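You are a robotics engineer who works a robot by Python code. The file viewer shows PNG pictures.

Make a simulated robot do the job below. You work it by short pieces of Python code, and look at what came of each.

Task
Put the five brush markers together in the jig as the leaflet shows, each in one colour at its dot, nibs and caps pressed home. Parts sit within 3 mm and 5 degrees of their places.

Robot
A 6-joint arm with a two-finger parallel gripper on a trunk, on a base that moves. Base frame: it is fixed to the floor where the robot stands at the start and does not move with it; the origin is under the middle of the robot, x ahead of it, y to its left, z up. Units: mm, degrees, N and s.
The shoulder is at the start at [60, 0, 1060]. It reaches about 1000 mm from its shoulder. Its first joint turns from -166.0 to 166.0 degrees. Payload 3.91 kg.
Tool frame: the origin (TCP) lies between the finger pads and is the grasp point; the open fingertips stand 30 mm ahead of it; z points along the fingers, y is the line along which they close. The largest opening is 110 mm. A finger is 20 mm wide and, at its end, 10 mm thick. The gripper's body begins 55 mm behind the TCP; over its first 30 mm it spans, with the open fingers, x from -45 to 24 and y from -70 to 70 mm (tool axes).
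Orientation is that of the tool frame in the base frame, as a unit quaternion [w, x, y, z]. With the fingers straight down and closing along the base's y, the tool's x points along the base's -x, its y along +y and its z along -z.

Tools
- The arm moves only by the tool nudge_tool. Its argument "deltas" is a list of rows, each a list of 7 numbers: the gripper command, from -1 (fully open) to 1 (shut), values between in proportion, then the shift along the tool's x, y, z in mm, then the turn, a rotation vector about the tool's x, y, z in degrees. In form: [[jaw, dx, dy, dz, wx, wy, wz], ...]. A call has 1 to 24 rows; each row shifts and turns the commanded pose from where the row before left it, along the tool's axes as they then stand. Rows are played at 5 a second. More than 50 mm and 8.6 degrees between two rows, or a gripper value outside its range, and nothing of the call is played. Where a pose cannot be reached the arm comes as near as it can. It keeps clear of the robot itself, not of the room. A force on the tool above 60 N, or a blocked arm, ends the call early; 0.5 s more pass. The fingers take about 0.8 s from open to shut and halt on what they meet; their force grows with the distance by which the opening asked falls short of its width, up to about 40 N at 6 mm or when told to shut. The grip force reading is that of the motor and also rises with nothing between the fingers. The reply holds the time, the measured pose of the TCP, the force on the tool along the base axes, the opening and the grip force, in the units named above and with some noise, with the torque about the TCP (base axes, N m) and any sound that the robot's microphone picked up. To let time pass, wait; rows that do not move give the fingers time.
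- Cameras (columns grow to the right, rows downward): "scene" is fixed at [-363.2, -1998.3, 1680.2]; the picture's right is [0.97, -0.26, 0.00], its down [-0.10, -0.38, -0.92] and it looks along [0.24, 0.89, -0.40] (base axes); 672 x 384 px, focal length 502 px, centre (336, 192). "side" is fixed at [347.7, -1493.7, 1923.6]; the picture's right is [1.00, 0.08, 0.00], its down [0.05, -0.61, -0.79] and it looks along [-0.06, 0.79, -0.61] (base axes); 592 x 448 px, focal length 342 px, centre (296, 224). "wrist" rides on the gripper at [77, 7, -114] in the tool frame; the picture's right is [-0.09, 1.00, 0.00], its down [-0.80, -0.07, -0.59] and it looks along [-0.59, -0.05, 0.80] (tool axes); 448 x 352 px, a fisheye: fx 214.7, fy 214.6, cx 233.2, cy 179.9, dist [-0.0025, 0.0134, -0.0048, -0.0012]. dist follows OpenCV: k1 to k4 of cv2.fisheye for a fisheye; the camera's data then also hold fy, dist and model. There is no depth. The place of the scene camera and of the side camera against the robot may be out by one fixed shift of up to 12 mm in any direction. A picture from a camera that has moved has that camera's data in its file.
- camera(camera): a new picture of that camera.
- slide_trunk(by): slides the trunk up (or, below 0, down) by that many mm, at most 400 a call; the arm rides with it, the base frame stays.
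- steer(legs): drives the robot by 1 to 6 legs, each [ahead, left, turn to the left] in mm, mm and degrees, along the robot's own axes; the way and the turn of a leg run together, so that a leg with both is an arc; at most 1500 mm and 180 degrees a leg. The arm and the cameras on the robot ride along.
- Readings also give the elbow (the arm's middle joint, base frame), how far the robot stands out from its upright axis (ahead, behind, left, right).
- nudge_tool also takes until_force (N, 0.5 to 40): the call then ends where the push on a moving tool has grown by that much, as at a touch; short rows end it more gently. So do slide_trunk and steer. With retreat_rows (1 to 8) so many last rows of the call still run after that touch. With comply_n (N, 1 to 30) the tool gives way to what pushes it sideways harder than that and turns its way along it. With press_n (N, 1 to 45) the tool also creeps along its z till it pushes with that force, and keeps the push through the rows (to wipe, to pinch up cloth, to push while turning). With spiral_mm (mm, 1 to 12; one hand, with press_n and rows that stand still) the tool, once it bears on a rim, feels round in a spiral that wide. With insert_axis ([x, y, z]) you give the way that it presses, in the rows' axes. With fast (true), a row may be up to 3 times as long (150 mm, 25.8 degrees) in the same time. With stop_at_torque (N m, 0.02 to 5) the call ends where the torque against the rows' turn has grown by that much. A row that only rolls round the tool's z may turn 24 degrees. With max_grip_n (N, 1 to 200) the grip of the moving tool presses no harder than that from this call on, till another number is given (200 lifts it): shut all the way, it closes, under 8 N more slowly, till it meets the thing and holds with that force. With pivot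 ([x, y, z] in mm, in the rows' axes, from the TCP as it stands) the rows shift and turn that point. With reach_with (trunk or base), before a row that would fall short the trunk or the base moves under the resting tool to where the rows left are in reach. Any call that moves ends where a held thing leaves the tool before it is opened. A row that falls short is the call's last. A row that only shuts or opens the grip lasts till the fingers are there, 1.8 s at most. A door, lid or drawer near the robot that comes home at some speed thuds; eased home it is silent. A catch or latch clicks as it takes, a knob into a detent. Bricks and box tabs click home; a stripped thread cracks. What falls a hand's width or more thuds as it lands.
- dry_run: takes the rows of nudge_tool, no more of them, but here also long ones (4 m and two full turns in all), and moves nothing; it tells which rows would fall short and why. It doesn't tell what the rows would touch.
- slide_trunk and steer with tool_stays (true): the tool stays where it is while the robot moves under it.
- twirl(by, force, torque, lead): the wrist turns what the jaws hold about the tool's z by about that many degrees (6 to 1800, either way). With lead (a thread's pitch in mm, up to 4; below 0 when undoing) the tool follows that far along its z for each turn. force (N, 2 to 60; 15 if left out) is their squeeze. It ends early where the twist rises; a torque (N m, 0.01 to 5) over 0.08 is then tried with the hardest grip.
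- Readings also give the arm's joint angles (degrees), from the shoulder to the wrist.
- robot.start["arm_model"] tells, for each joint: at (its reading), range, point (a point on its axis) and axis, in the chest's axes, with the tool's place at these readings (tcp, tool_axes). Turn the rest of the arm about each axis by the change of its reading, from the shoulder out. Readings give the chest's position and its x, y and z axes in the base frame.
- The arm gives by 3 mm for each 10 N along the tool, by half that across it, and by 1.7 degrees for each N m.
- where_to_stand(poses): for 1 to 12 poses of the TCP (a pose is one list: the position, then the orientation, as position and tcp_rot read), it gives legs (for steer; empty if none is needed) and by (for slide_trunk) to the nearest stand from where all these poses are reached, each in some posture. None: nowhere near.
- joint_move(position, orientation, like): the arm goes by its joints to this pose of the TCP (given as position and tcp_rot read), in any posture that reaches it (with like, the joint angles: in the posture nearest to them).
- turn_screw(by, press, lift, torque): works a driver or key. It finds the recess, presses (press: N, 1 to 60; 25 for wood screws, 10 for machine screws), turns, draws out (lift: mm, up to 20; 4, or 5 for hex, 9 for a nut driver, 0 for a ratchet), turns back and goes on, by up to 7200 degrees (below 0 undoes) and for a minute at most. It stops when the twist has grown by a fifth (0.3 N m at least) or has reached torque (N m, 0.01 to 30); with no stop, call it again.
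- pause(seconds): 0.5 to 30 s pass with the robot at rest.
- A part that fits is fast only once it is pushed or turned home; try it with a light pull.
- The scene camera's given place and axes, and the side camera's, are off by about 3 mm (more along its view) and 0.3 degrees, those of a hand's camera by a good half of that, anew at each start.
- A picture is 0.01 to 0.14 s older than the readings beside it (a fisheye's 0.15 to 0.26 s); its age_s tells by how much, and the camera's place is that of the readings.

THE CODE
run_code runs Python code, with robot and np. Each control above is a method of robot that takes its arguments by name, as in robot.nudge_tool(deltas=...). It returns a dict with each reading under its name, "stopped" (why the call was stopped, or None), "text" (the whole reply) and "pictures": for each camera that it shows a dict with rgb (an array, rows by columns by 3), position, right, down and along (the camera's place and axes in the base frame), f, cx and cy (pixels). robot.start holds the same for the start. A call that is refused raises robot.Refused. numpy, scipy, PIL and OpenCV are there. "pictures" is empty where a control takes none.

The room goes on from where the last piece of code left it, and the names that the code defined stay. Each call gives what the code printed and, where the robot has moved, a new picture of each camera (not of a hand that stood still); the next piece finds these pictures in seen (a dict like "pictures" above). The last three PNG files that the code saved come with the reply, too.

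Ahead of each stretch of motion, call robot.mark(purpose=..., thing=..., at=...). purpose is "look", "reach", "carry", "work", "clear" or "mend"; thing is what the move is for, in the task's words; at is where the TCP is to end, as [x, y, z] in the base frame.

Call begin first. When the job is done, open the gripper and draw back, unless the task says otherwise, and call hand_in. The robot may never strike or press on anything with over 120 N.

Request:
begin()

```text
The code runs in /workdir/runs/start0.
clock: 0.0
position: [445.0, 160.6, 1190.6]
tcp_rot: [0.0, 0.0, 1.0, 0.0]
contact_force: [-0.6, -0.1, -0.3]
ft_torque: [-0.02, 0.02, 0.0]
gripper_width: 110.0
gripper_force: 0.1
joint angles: [-31.6, 14.7, 0.0, 82.3, 0.0, 83.0, 31.6]
elbow: [111.6, 30.8, 1488.6]
trunk travel left (down, up): [-475.0, 65.0]
robot x, y, heading: [-0.7, -2.2, 0.1]
stands out: [495.0, 280.0, 280.0, 280.0]
chest position: [-0.2, -0.5, 1059.9]
chest axes: [[1.0, 0.0, -0.0005], [0.0, 1.0, -0.0005], [0.0005, 0.0005, 1.0]]
at 0 s; pictures: scene, wrist, side
```

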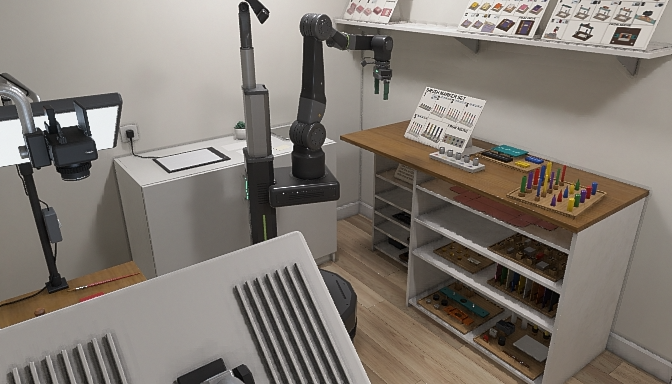

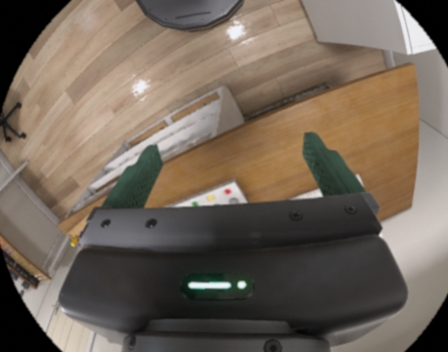

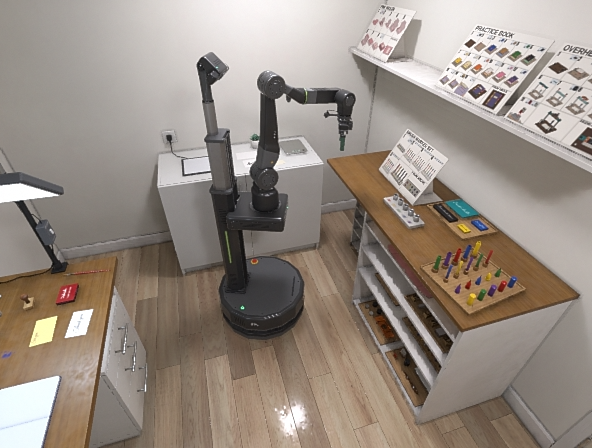

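```python
from PIL import Image
import json
print({k:v for k,v in robot.start.items() if k not in ('pictures',)})
P=robot.start['pictures']
for k,v in P.items():
    print(k,{a:(b if a!='rgb' else b.shape) for a,b in v.items()})
def crop(p,box,s,name):
    im=Image.fromarray(p['rgb']).crop(box)
    im=im.resize((im.width*s,im.height*s),Image.LANCZOS); im.save(name)
crop(P['scene'],(390,70,660,240),5,'a.png')
crop(P['side'],(360,115,560,330),5,'b.png')
crop(P['scene'],(395,75,505,180),10,'c.png')
```

```text
{'stopped': None, 'text': 'clock: 0.0\nposition: [445.0, 160.6, 1190.6]\ntcp_rot: [0.0, 0.0, 1.0, 0.0]\ncontact_force: [-0.6, -0.1, -0.3]\nft_torque: [-0.02, 0.02, 0.0]\ngripper_width: 110.0\ngripper_force: 0.1\njoint angles: [-31.6, 14.7, 0.0, 82.3, 0.0, 83.0, 31.6]\nelbow: [111.6, 30.8, 1488.6]\ntrunk travel left (down, up): [-475.0, 65.0]\nrobot x, y, heading: [-0.7, -2.2, 0.1]\nstands out: [495.0, 280.0, 280.0, 280.0]\nchest position: [-0.2, -0.5, 1059.9]\nchest axes: [[1.0, 0.0, -0.0005], [0.0, 1.0, -0.0005], [0.0005, 0.0005, 1.0]]', 'clock': 0.0, 'position': [445.0, 160.6, 1190.6], 'tcp_rot': [0.0, 0.0, 1.0, 0.0], 'contact_force': [-0.6, -0.1, -0.3], 'ft_torque': [-0.02, 0.02, 0.0], 'gripper_width': 110.0, 'gripper_force': 0.1, 'joint angles': [-31.6, 14.7, 0.0, 82.3, 0.0, 83.0, 31.6], 'elbow': [111.6, 30.8, 1488.6], 'trunk travel left (down, up)': [-475.0, 65.0], 'robot x, y, heading': [-0.7, -2.2, 0.1], 'stands out': [495.0, 280.0, 280.0, 280.0], 'chest position': [-0.2, -0.5, 1059.9], 'chest axes': [[1.0, 0.0, -0.0005], [0.0, 1.0, -0.0005], [0.0005, 0.0005, 1.0]], 'arm_model': {'at': [-31.61, 14.7, 0.0, 82.27, 0.0, 83.03, 31.6], 'range': [[-164.0, 164.0], [-84.0, 118.0], [0.0, 0.0], [2.0, 152.0], [-164.0, 164.0], [-115.0, 115.0], [-172.0, 172.0]], 'point': [[59.6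, -0.4, -179.9], [59.5, -0.5, 0.1], [87.3, 16.6, 124.9], [111.0, 31.1, 428.8], [203.2, 87.9, 365.3], [444.3, 159.8, 335.7], [444.4, 159.8, 265.7]], 'axis': [[0.0005, 0.0005, -1.0], [-0.5241, 0.8516, 0.0002], [0.0, 0.0, 0.0], [-0.5241, 0.8516, 0.0002], [0.8454, 0.5203, -0.1206], [-0.5241, 0.8516, 0.0002], [0.0004, 0.0005, -1.0]], 'slides': [False, False, False, False, False, False, False], 'tcp': [444.4, 159.9, 130.7], 'tool_axes': [[-1.0, -0.0001, -0.0004], [-0.0001, 1.0, 0.0005], [0.0004, 0.0005, -1.0]]}}
scene {'position': array([ -363.2, -1998.3,  1680.2]), 'right': array([ 0.9655, -0.2604,  0.    ]), 'down': array([-0.1034, -0.3833, -0.9178]), 'along': array([ 0.239 ,  0.8861, -0.397 ]), 'f': 501.5, 'cx': 336.0, 'cy': 192.0, 'age_s': 0.085, 'rgb': (384, 672, 3)}
wrist {'position': array([ 367.7,  168. , 1304.9]), 'right': array([ 0.0877,  0.9961, -0.0012]), 'down': array([ 0.8017, -0.0699,  0.5937]), 'along': array([ 0.5913, -0.053 , -0.8047]), 'f': 214.7, 'cx': 233.2, 'cy': 179.9, 'fy': 214.6, 'dist': array([-0.0025,  0.0134, -0.0048, -0.0012]), 'model': 'fisheye', 'age_s': 0.205, 'rgb': (352, 448, 3)}
side {'position': array([  347.7, -1493.7,  1923.6]), 'right': array([0.9969, 0.0787, 0.    ]), 'down': array([ 0.0481, -0.6097, -0.7912]), 'along': array([-0.0623,  0.7887, -0.6116]), 'f': 342.5, 'cx': 296.0, 'cy': 224.0, 'age_s': 0.065, 'rgb': (448, 592, 3)}
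at 0 s; pictures: a.png, b.png, c.png
```

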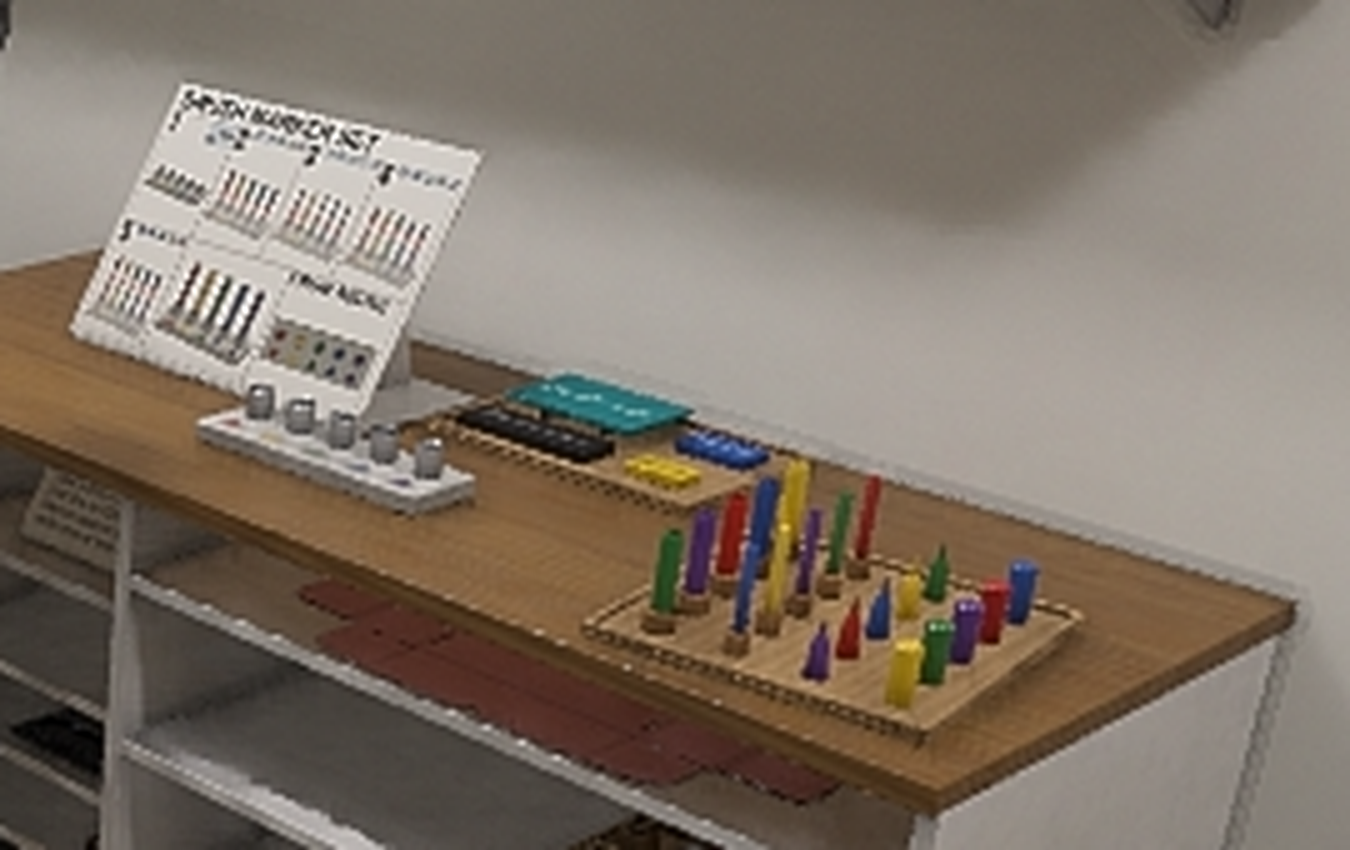

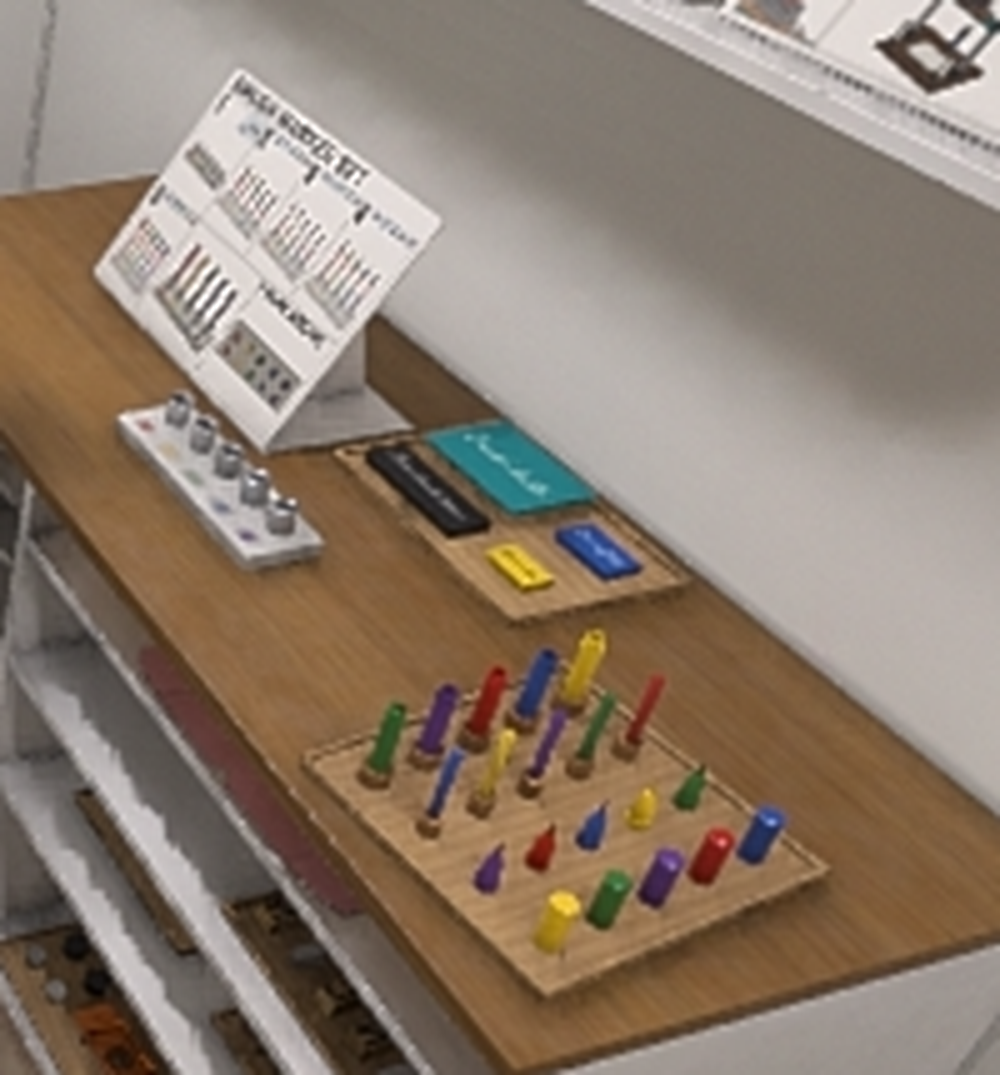

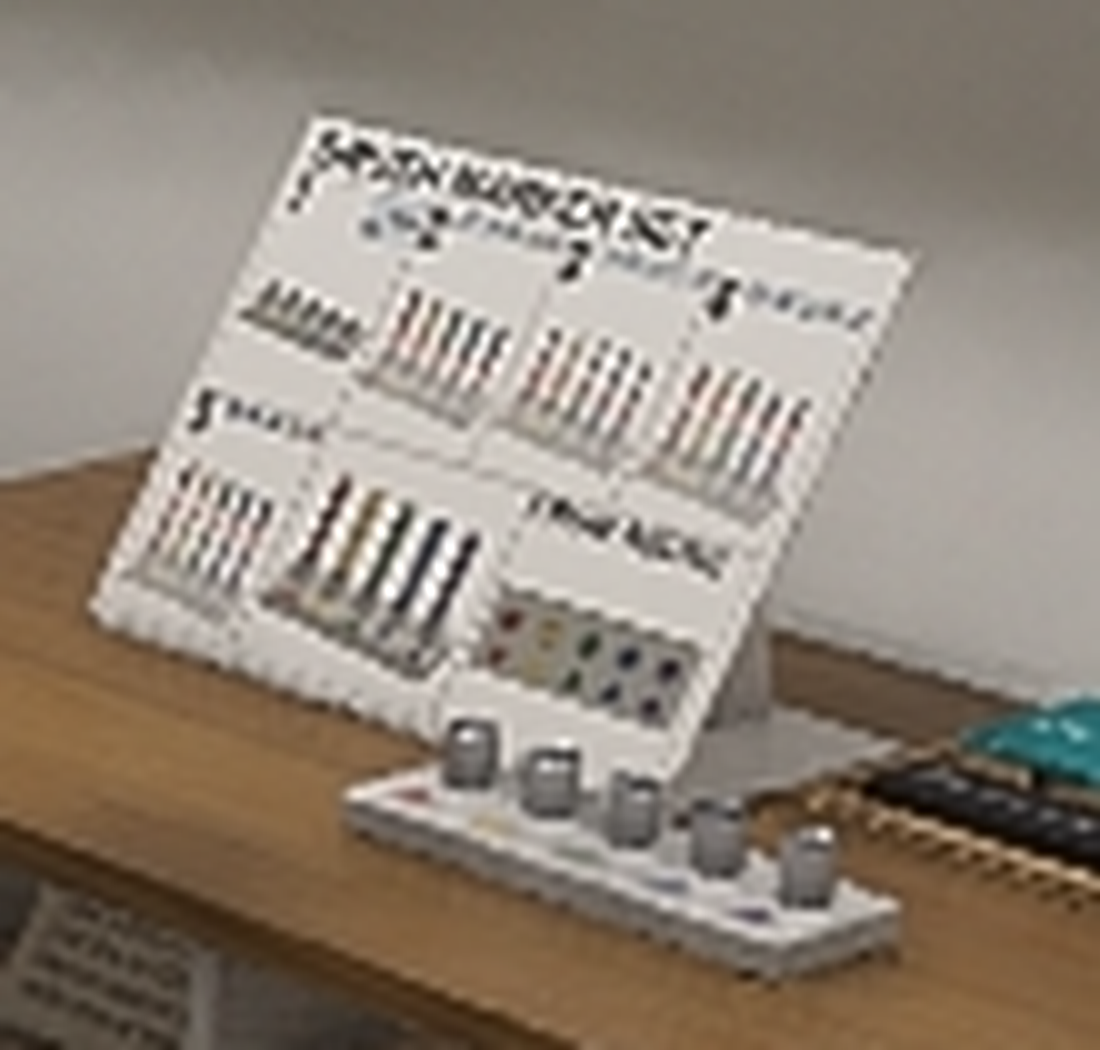

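```python
import cv2
from scipy.spatial.transform import Rotation as Rot
def avgpic(cam,n=8):
    ps=[robot.camera(camera=cam)['pictures'][cam] for _ in range(n)]
    p=dict(ps[-1]); p['rgbf']=np.mean([q['rgb'].astype(float) for q in ps],0); p['rgb']=np.clip(p['rgbf']+.5,0,255).astype(np.uint8)
    return p
SC=avgpic('scene'); SD=avgpic('side')
def ray(p,u,v):
    if p.get('model')=='fisheye':
        K=np.array([[p['f'],0,p['cx']],[0,p['fy'],p['cy']],[0,0,1.]])
        x=(u-p['cx'])/p['f']; y=(v-p['cy'])/p['fy']; td=np.hypot(x,y); th=td; k=p['dist']
        for _ in range(20):
            th=td/(1+k[0]*th**2+k[1]*th**4+k[2]*th**6+k[3]*th**8)
        s=np.sin(th)/max(td,1e-9)
        d=x*s*p['right']+y*s*p['down']+np.cos(th)*p['along']
    else:
        d=(u-p['cx'])/p['f']*p['right']+(v-p['cy'])/p['f']*p['down']+p['along']
    return np.array(p['position'],float),d/np.linalg.norm(d)
def proj(p,X):
    X=np.asarray(X,float)-p['position']
    x,y,z=X@p['right'],X@p['down'],X@p['along']
    if p.get('model')=='fisheye':
        r=np.hypot(x,y); th=np.arctan2(r,z); k=p['dist']
        td=th*(1+k[0]*th**2+k[1]*th**4+k[2]*th**6+k[3]*th**8)
        return np.stack([p['cx']+p['f']*td*x/np.maximum(r,1e-9),p['cy']+p['fy']*td*y/np.maximum(r,1e-9)],-1)
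    return np.stack([p['cx']+p['f']*x/z,p['cy']+p['f']*y/z],-1)
def tri(obs):
    A=np.zeros((3,3));b=np.zeros(3);rs=[]
    for p,u,v in obs:
        o,d=ray(p,u,v);M=np.eye(3)-np.outer(d,d);A+=M;b+=M@o;rs.append((M,o))
    X=np.linalg.solve(A,b)
    return X,[float(np.linalg.norm(M@(X-o))) for M,o in rs]
def onz(p,u,v,z):
    o,d=ray(p,u,v);return o+d*(z-o[2])/d[2]
sc=lambda x,y:(SC,390+x/5,70+y/5)
sd=lambda x,y:(SD,360+x/5,115+y/5)
np.set_printoptions(precision=1,suppress=True)
for n,a,b in [('bench near corner',(935,795),(512,1068)),('tray near',(922,730),(548,993)),('tray left',(583,625),(303,765)),('tray right',(1085,617),(830,870)),
  ('jig1',(261,388),(180,398)),('jig5',(431,442),(283,503)),('leaf TL',(182,83),(238,68)),('leaf TR',(484,152),(443,220)),('leaf BL',(70,330),(95,272)),
  ('green barrel top',(672,532),(397,706)),('yellow barrel top',(798,461),(596,634)),('blue core top',(752,545),(457,752)),('red core top',(874,478),(657,678)),
  ('yellow cap top',(908,645),(563,901)),('blue cap top',(1024,566),(769,815)),('purple nib tip',(826,622),(502,845)),('green nib tip',(943,545),(703,767))]:
    X,e=tri([sc(*a),sd(*b)]);print(n,X,np.round(e,1))
print(tri([(SC,340.5,137),(SD,327,160)]))
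crop(SC,(495,150,615,225),10,'a.png')
crop(SD,(415,232,535,320),10,'b.png')
crop(SD,(370,120,455,235),10,'c.png')
```

```text
bench near corner [ 902.2 -671.9  835.4] [5. 5.]
tray near [ 940.  -610.5  852.2] [8. 8.]
tray left [ 804.6 -373.3  851.3] [8.7 8.7]
tray right [1209.2 -468.7  854.8] [6.9 6.9]
jig1 [774.5 165.2 885.5] [6.2 6.2]
jig5 [846.3 -39.6 892.9] [5.3 5.3]
leaf TL [ 873.8  605.7 1096. ] [7.9 7.9]
leaf TR [1009.3  188.6 1103.5] [7.2 7.2]
leaf BL [730.2 549.3 834.4] [7.4 7.4]
green barrel top [ 865.2 -382.1  931.9] [5.9 5.9]
yellow barrel top [1060.8 -277.5  936.9] [7.2 7.2]
blue core top [ 894.8 -443.6  941. ] [6.6 6.6]
red core top [1090.6 -336.9  940. ] [7.1 7.1]
yellow cap top [ 954.2 -560.9  899.5] [5.9 5.9]
blue cap top [1148.8 -456.1  901.5] [6.8 6.8]
purple nib tip [ 926.1 -502.9  897. ] [5.9 5.9]
green nib tip [1116.3 -402.3  901.5] [8.2 8.2]
(array([390.5, 685.1, 817.3]), [4.601804860306337, 4.60180486030639])
at 0 s; pictures: a.png, b.png, c.png
```

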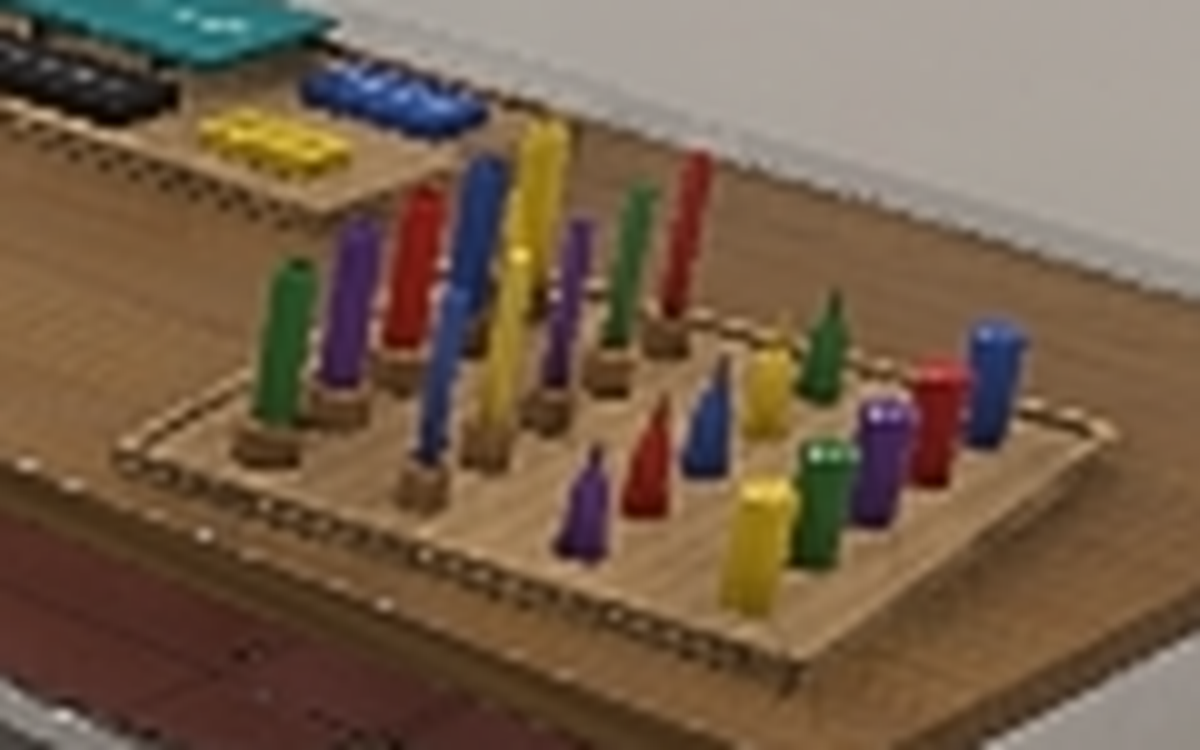

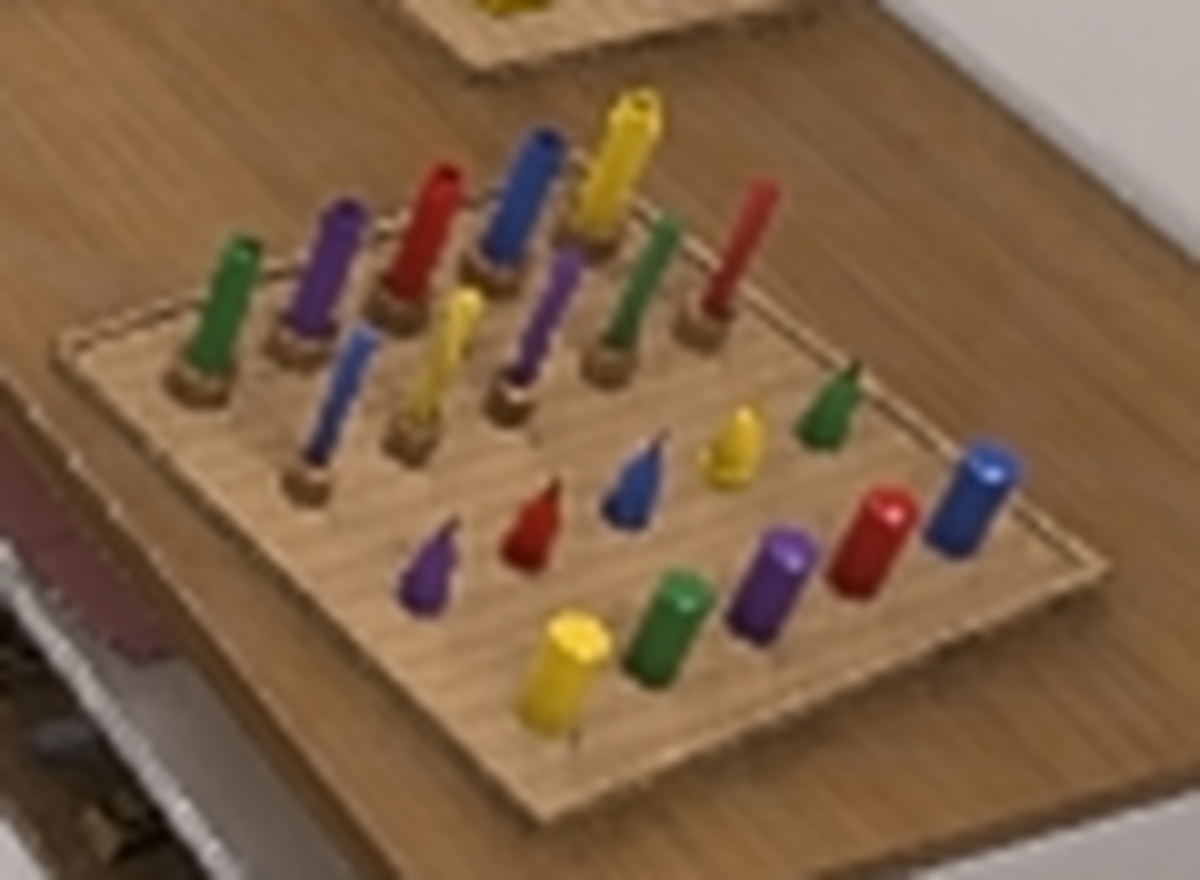

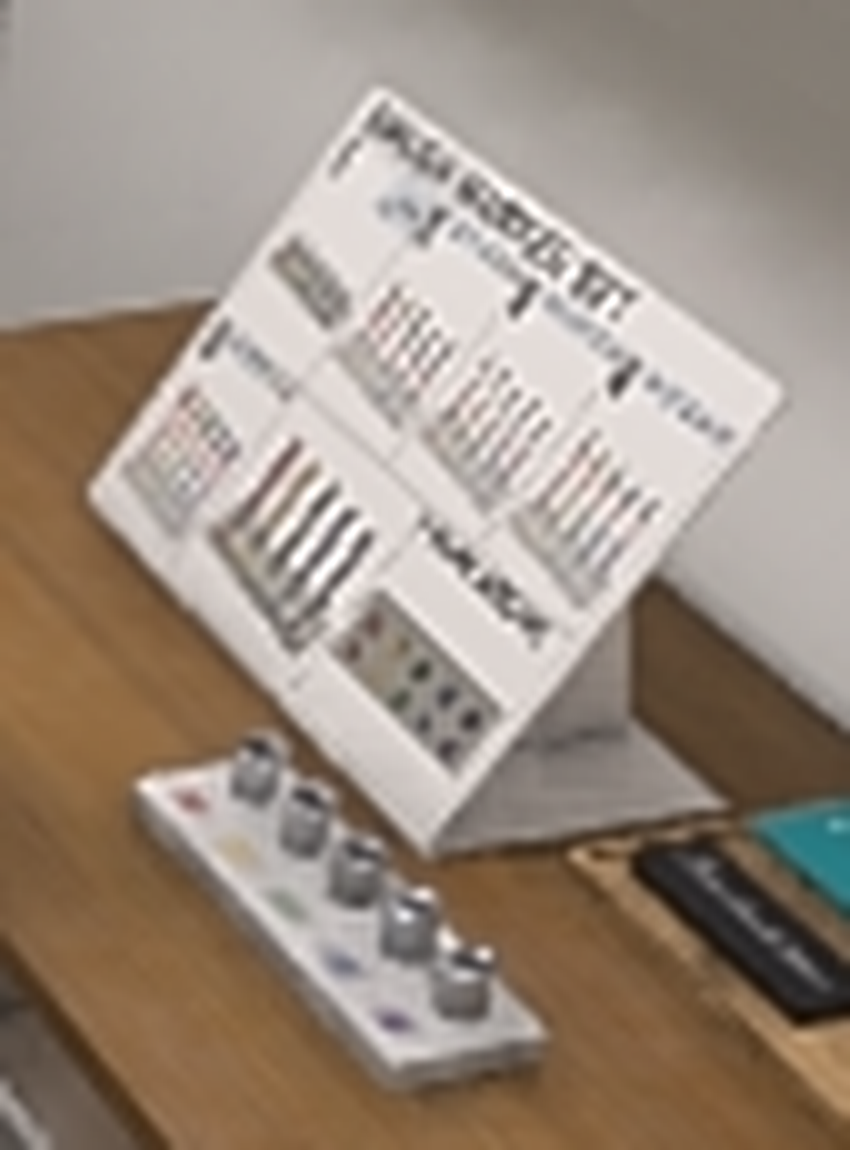

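```python
import time
crop(SC,(320,0,672,110),4,'a.png')
crop(SD,(320,0,592,190),5,'b.png')
print('shelf corner',tri([(SC,335,21),(SD,350,48)]))
for u,v in [(400,73),(500,119),(590,160)]:
    for z in (1400,1450,1500): print(z,onz(SD,u,v,z))
def Rdown(yaw,pitch=0):
    R0=np.array([[-1,0,0],[0,1,0],[0,0,-1.]])
    return Rot.from_euler('z',yaw,degrees=True).as_matrix()@Rot.from_euler('y',-pitch,degrees=True).as_matrix()@R0
def quat(R):
    q=Rot.from_matrix(R).as_quat();return [q[3],q[0],q[1],q[2]]
def q2R(q): return Rot.from_quat([q[1],q[2],q[3],q[0]]).as_matrix()
q=quat(Rdown(24))
poses=[list(p)+q for p in [(774,165,930),(774,165,1100),(846,-40,930),(865,-382,920),(1149,-456,880),(1149,-456,1050),(954,-561,880),(1090,-337,1060)]]
print(robot.where_to_stand(poses=[[float(a) for a in p] for p in poses])['text'])
```

```text
shelf corner (array([ 524.8, 1318.8, 1406.2]), [0.013512306425490147, 0.013512306425365432])
1400 [ 784.5  661.  1400. ]
1450 [ 742.8  455.3 1450. ]
1500 [ 701.1  249.5 1500. ]
1400 [1080.8  -43.  1400. ]
1450 [1010.8 -181.5 1450. ]
1500 [ 940.8 -320.  1500. ]
1400 [1233.4 -398.3 1400. ]
1450 [1148.8 -502.9 1450. ]
1500 [1064.2 -607.5 1500. ]
legs: [[450.0, -375.0, 0.0]]
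by: 0.0
at 0 s; pictures: scene, wrist, side, a.png, b.png
```

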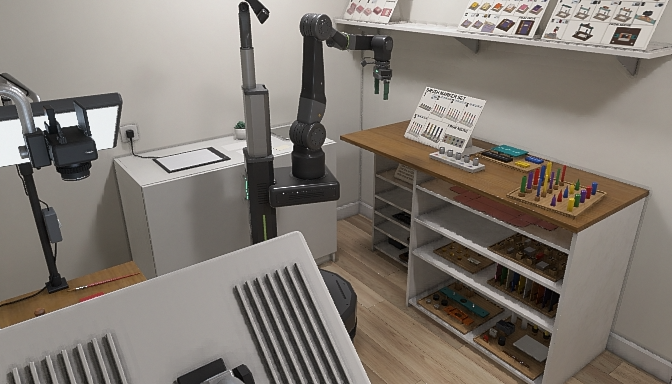

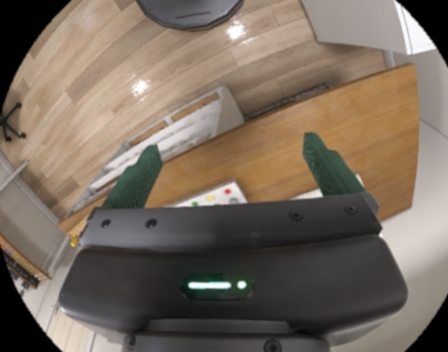

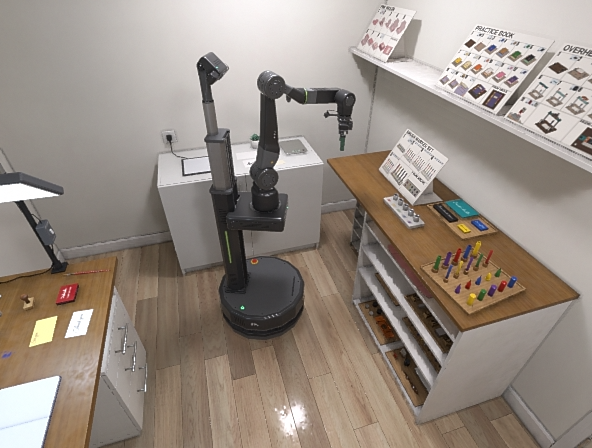

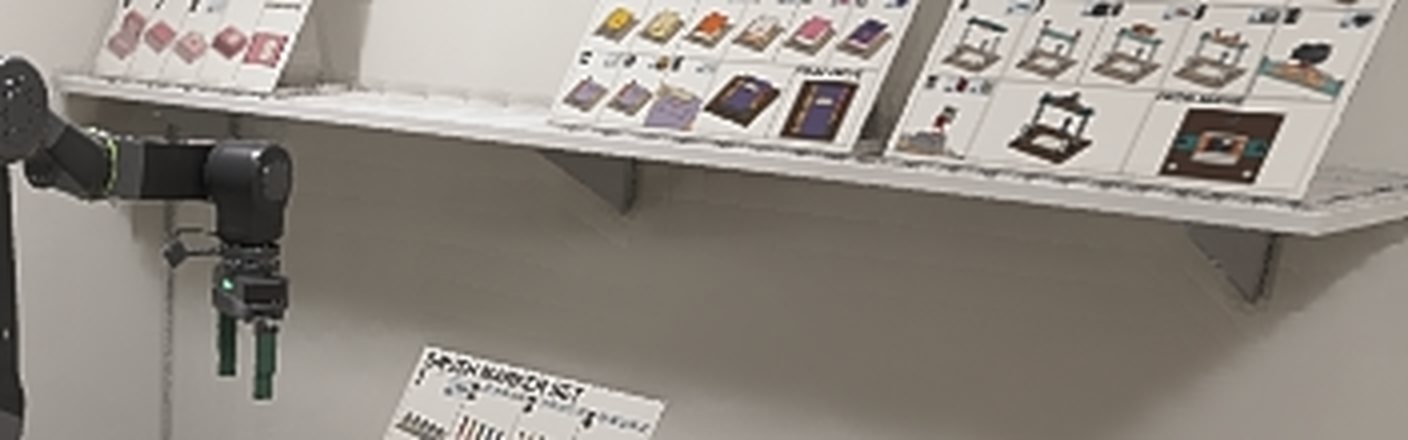

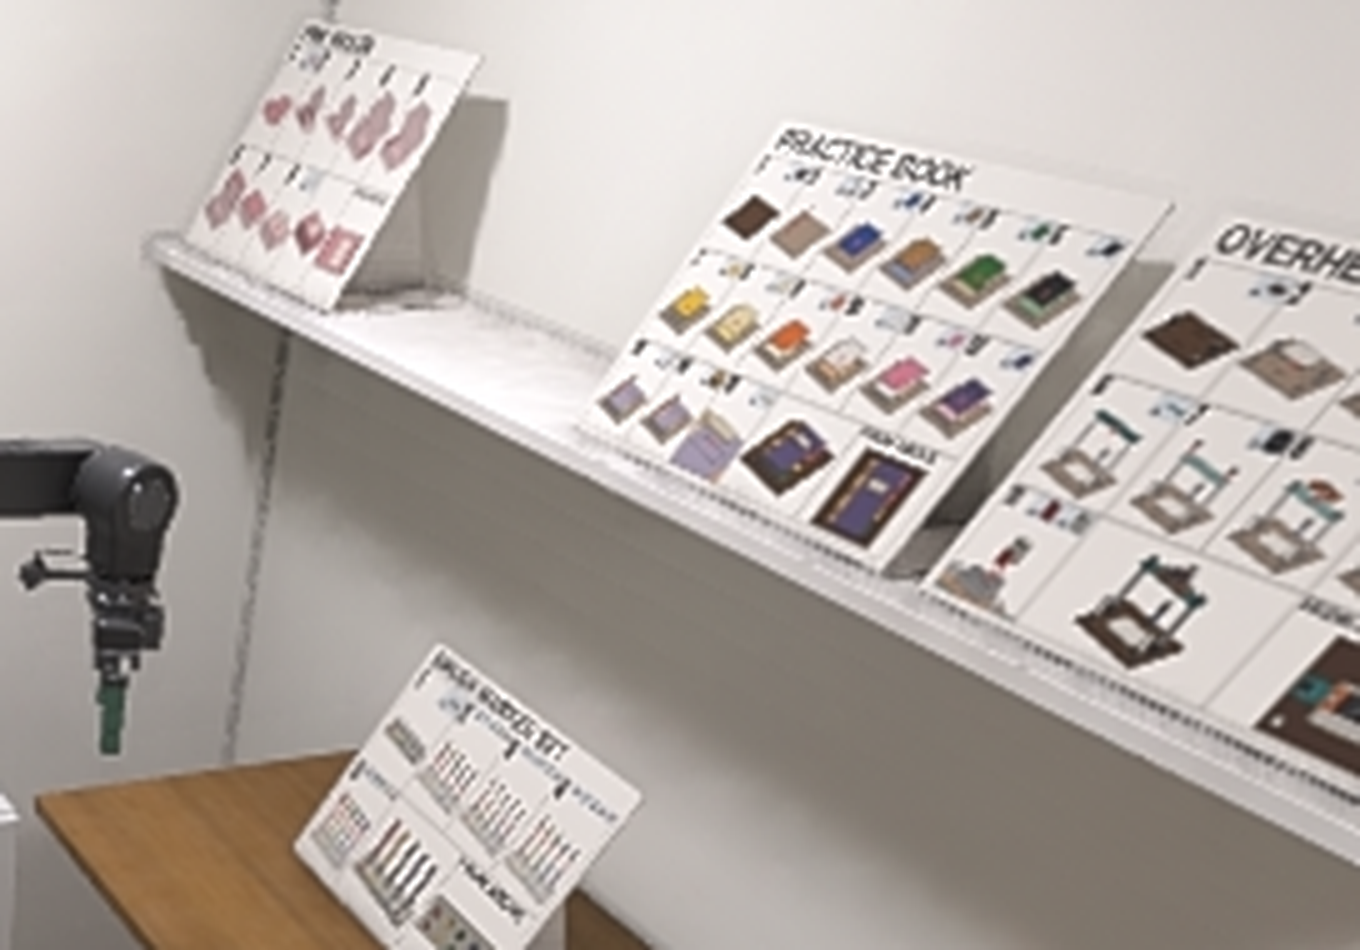

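```python
robot.mark(purpose="reach",thing="the bench with the jig and the marker parts",at=[773,-96,1190])
r=robot.steer(legs=[[336,-476,21]])
print(r['text'])
W0=avgpic('wrist',6)
crop(W0,(0,0,448,230),3,'a.png')
```

```text
clock: 3.4
position: [776.1, -105.5, 1190.3]
tcp_rot: [-0.001, -0.181, 0.984, -0.001]
contact_force: [-0.7, 0.1, 0.9]
ft_torque: [-0.01, -0.03, -0.03]
gripper_width: 110.0
gripper_force: 0.0
joint angles: [-31.6, 14.7, 0.0, 82.2, 0.0, 83.1, 31.6]
elbow: [514.7, -343.0, 1488.9]
trunk travel left (down, up): [-475.0, 65.0]
robot x, y, heading: [413.7, -416.5, 20.9]
stands out: [495.0, 280.0, 280.0, 280.0]
chest position: [418.1, -415.0, 1061.0]
chest axes: [[0.9344, 0.3563, -0.0003], [-0.3563, 0.9344, -0.0006], [0.0001, 0.0007, 1.0]]
at 3 s; pictures: scene, wrist, side, a.png
```

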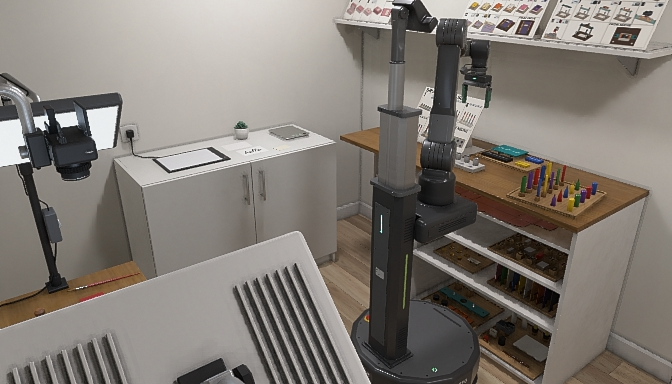

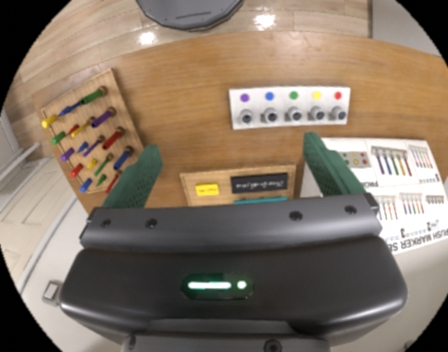

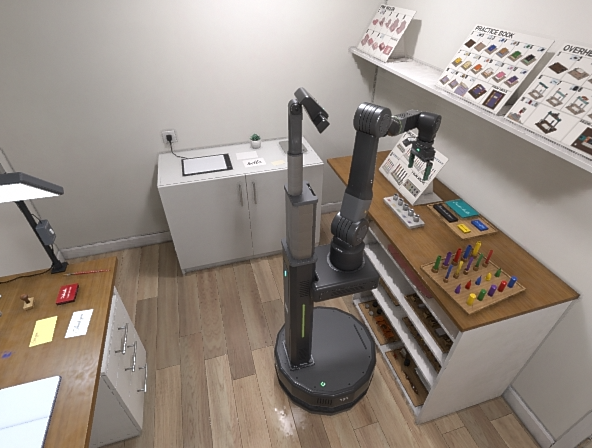

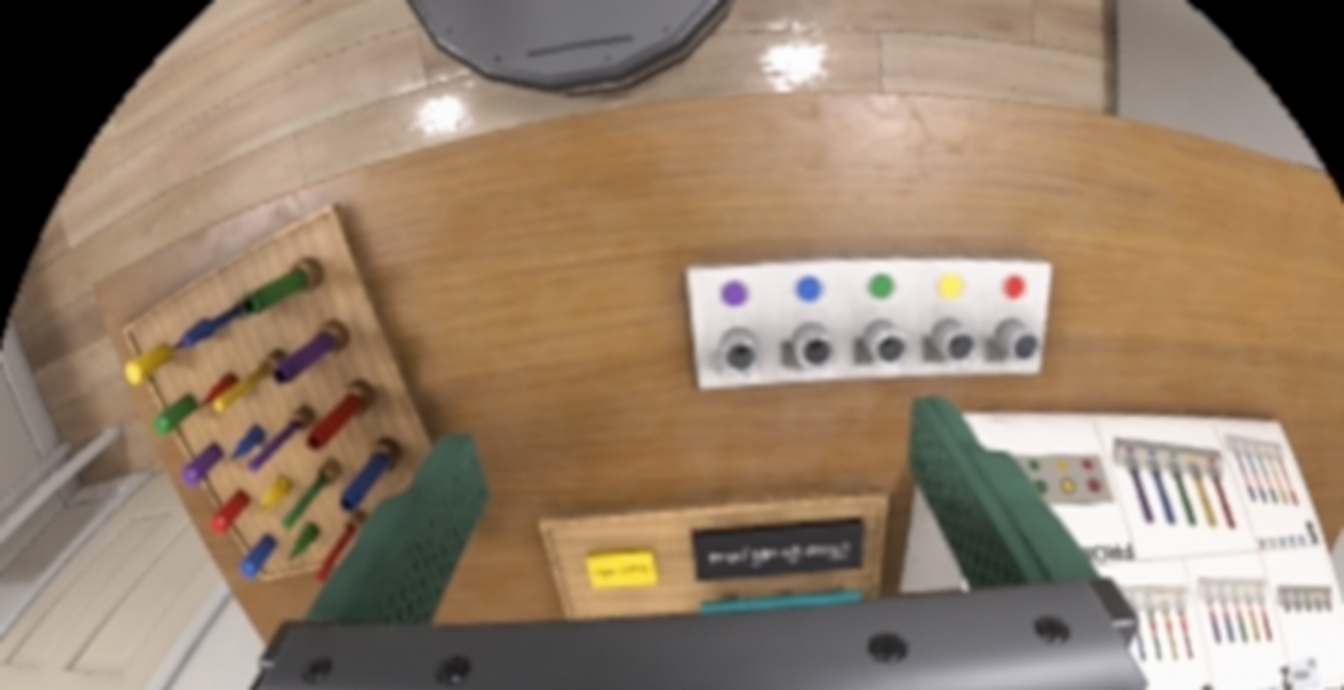

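```python
def rect(p,O,U,V,w,h,s=3,key='rgbf'):
    # O origin, U,V unit vectors, size mm, s px/mm
    xs,ys=np.meshgrid((np.arange(int(w*s))+.5)/s,(np.arange(int(h*s))+.5)/s)
    X=np.asarray(O,float)+xs[...,None]*U+ys[...,None]*V
    uv=proj(p,X).astype(np.float32)-0.5
    img=p.get(key,p['rgb']).astype(np.float32)
    return np.clip(cv2.remap(img,uv[...,0],uv[...,1],cv2.INTER_CUBIC),0,255).astype(np.uint8)
TL=np.array([873.8,605.7,1096]);TR=np.array([1009.3,188.6,1100]);BL=np.array([730.2,549.3,836])
U=(TR-TL)/np.linalg.norm(TR-TL);V=(BL-TL)/np.linalg.norm(BL-TL)
Image.fromarray(rect(W0,TL-30*U-30*V,U,V,500,370,2.6)).save('a.png')
Image.fromarray(rect(SC,TL-30*U-30*V,U,V,500,370,2.6)).save('b.png')
print(W0['position'],W0['right'],W0['down'],W0['along'])
```

```text
[ 702.5 -126.8 1304.8] [-0.3  1.  -0. ] [0.8 0.2 0.6] [ 0.6  0.2 -0.8]
at 3 s; pictures: a.png, b.png
```

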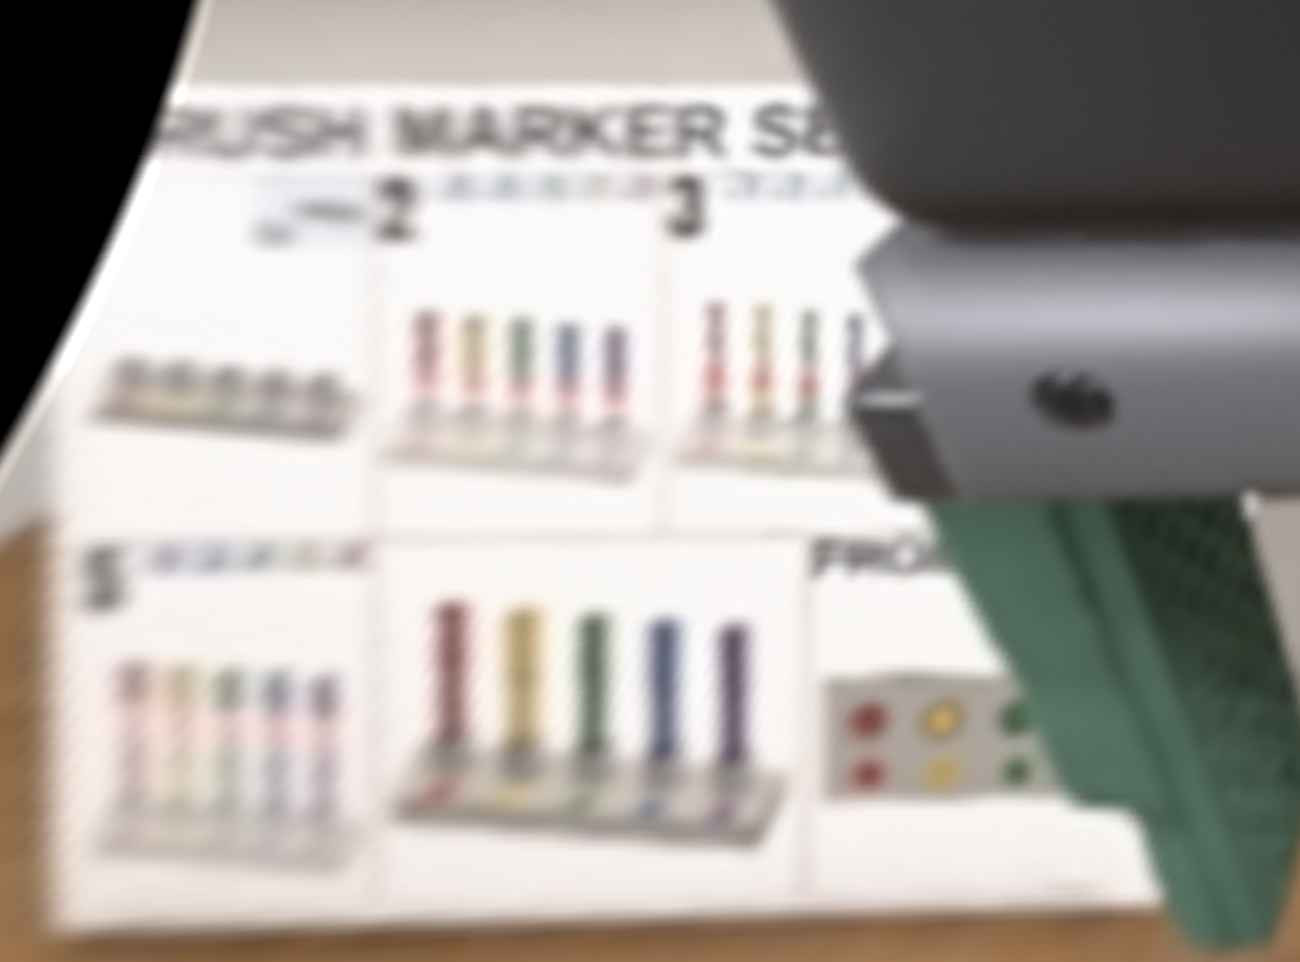

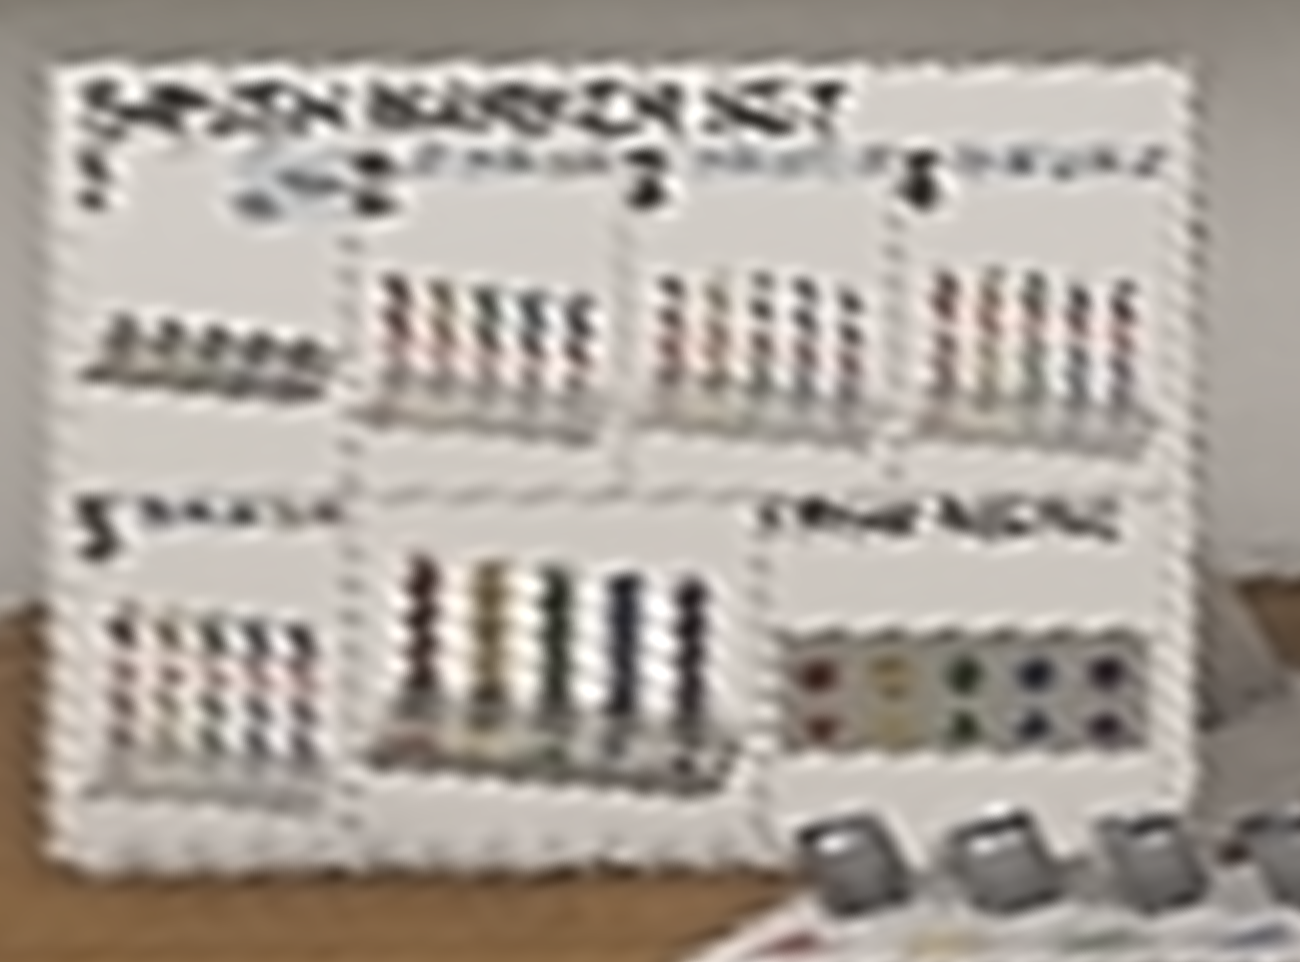

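```python
np.set_printoptions(precision=2,suppress=True,linewidth=150)
rs=[robot.camera(camera='wrist') for _ in range(5)]
print(rs[0].keys()); print(rs[0]['text'])
for x in rs:
    p=x['pictures']['wrist'];print(p['position'],p['right']*100,p['along']*100,x.get('position'),x.get('tcp_rot'))
print('noise',np.std([x['pictures']['wrist']['rgb'].astype(float) for x in rs],0)[40:180,100:300].mean())
crop(W0,(30,60,160,200),8,'a.png')
crop(W0,(220,78,360,138),9,'b.png')
```

```text
dict_keys(['stopped', 'text', 'taken', 'pictures'])
taken
[ 702.5 -126.8 1304.8] [-27.31  96.19  -0.06] [ 57.17  16.19 -80.43] None None
[ 702.5 -126.8 1304.8] [-27.31  96.19  -0.06] [ 57.17  16.19 -80.43] None None
[ 702.5 -126.8 1304.8] [-27.31  96.19  -0.06] [ 57.17  16.19 -80.43] None None
[ 702.5 -126.8 1304.8] [-27.31  96.19  -0.06] [ 57.17  16.19 -80.43] None None
[ 702.5 -126.8 1304.8] [-27.31  96.19  -0.06] [ 57.17  16.19 -80.43] None None
noise 3.2400521313200534
at 3 s; pictures: a.png, b.png
```

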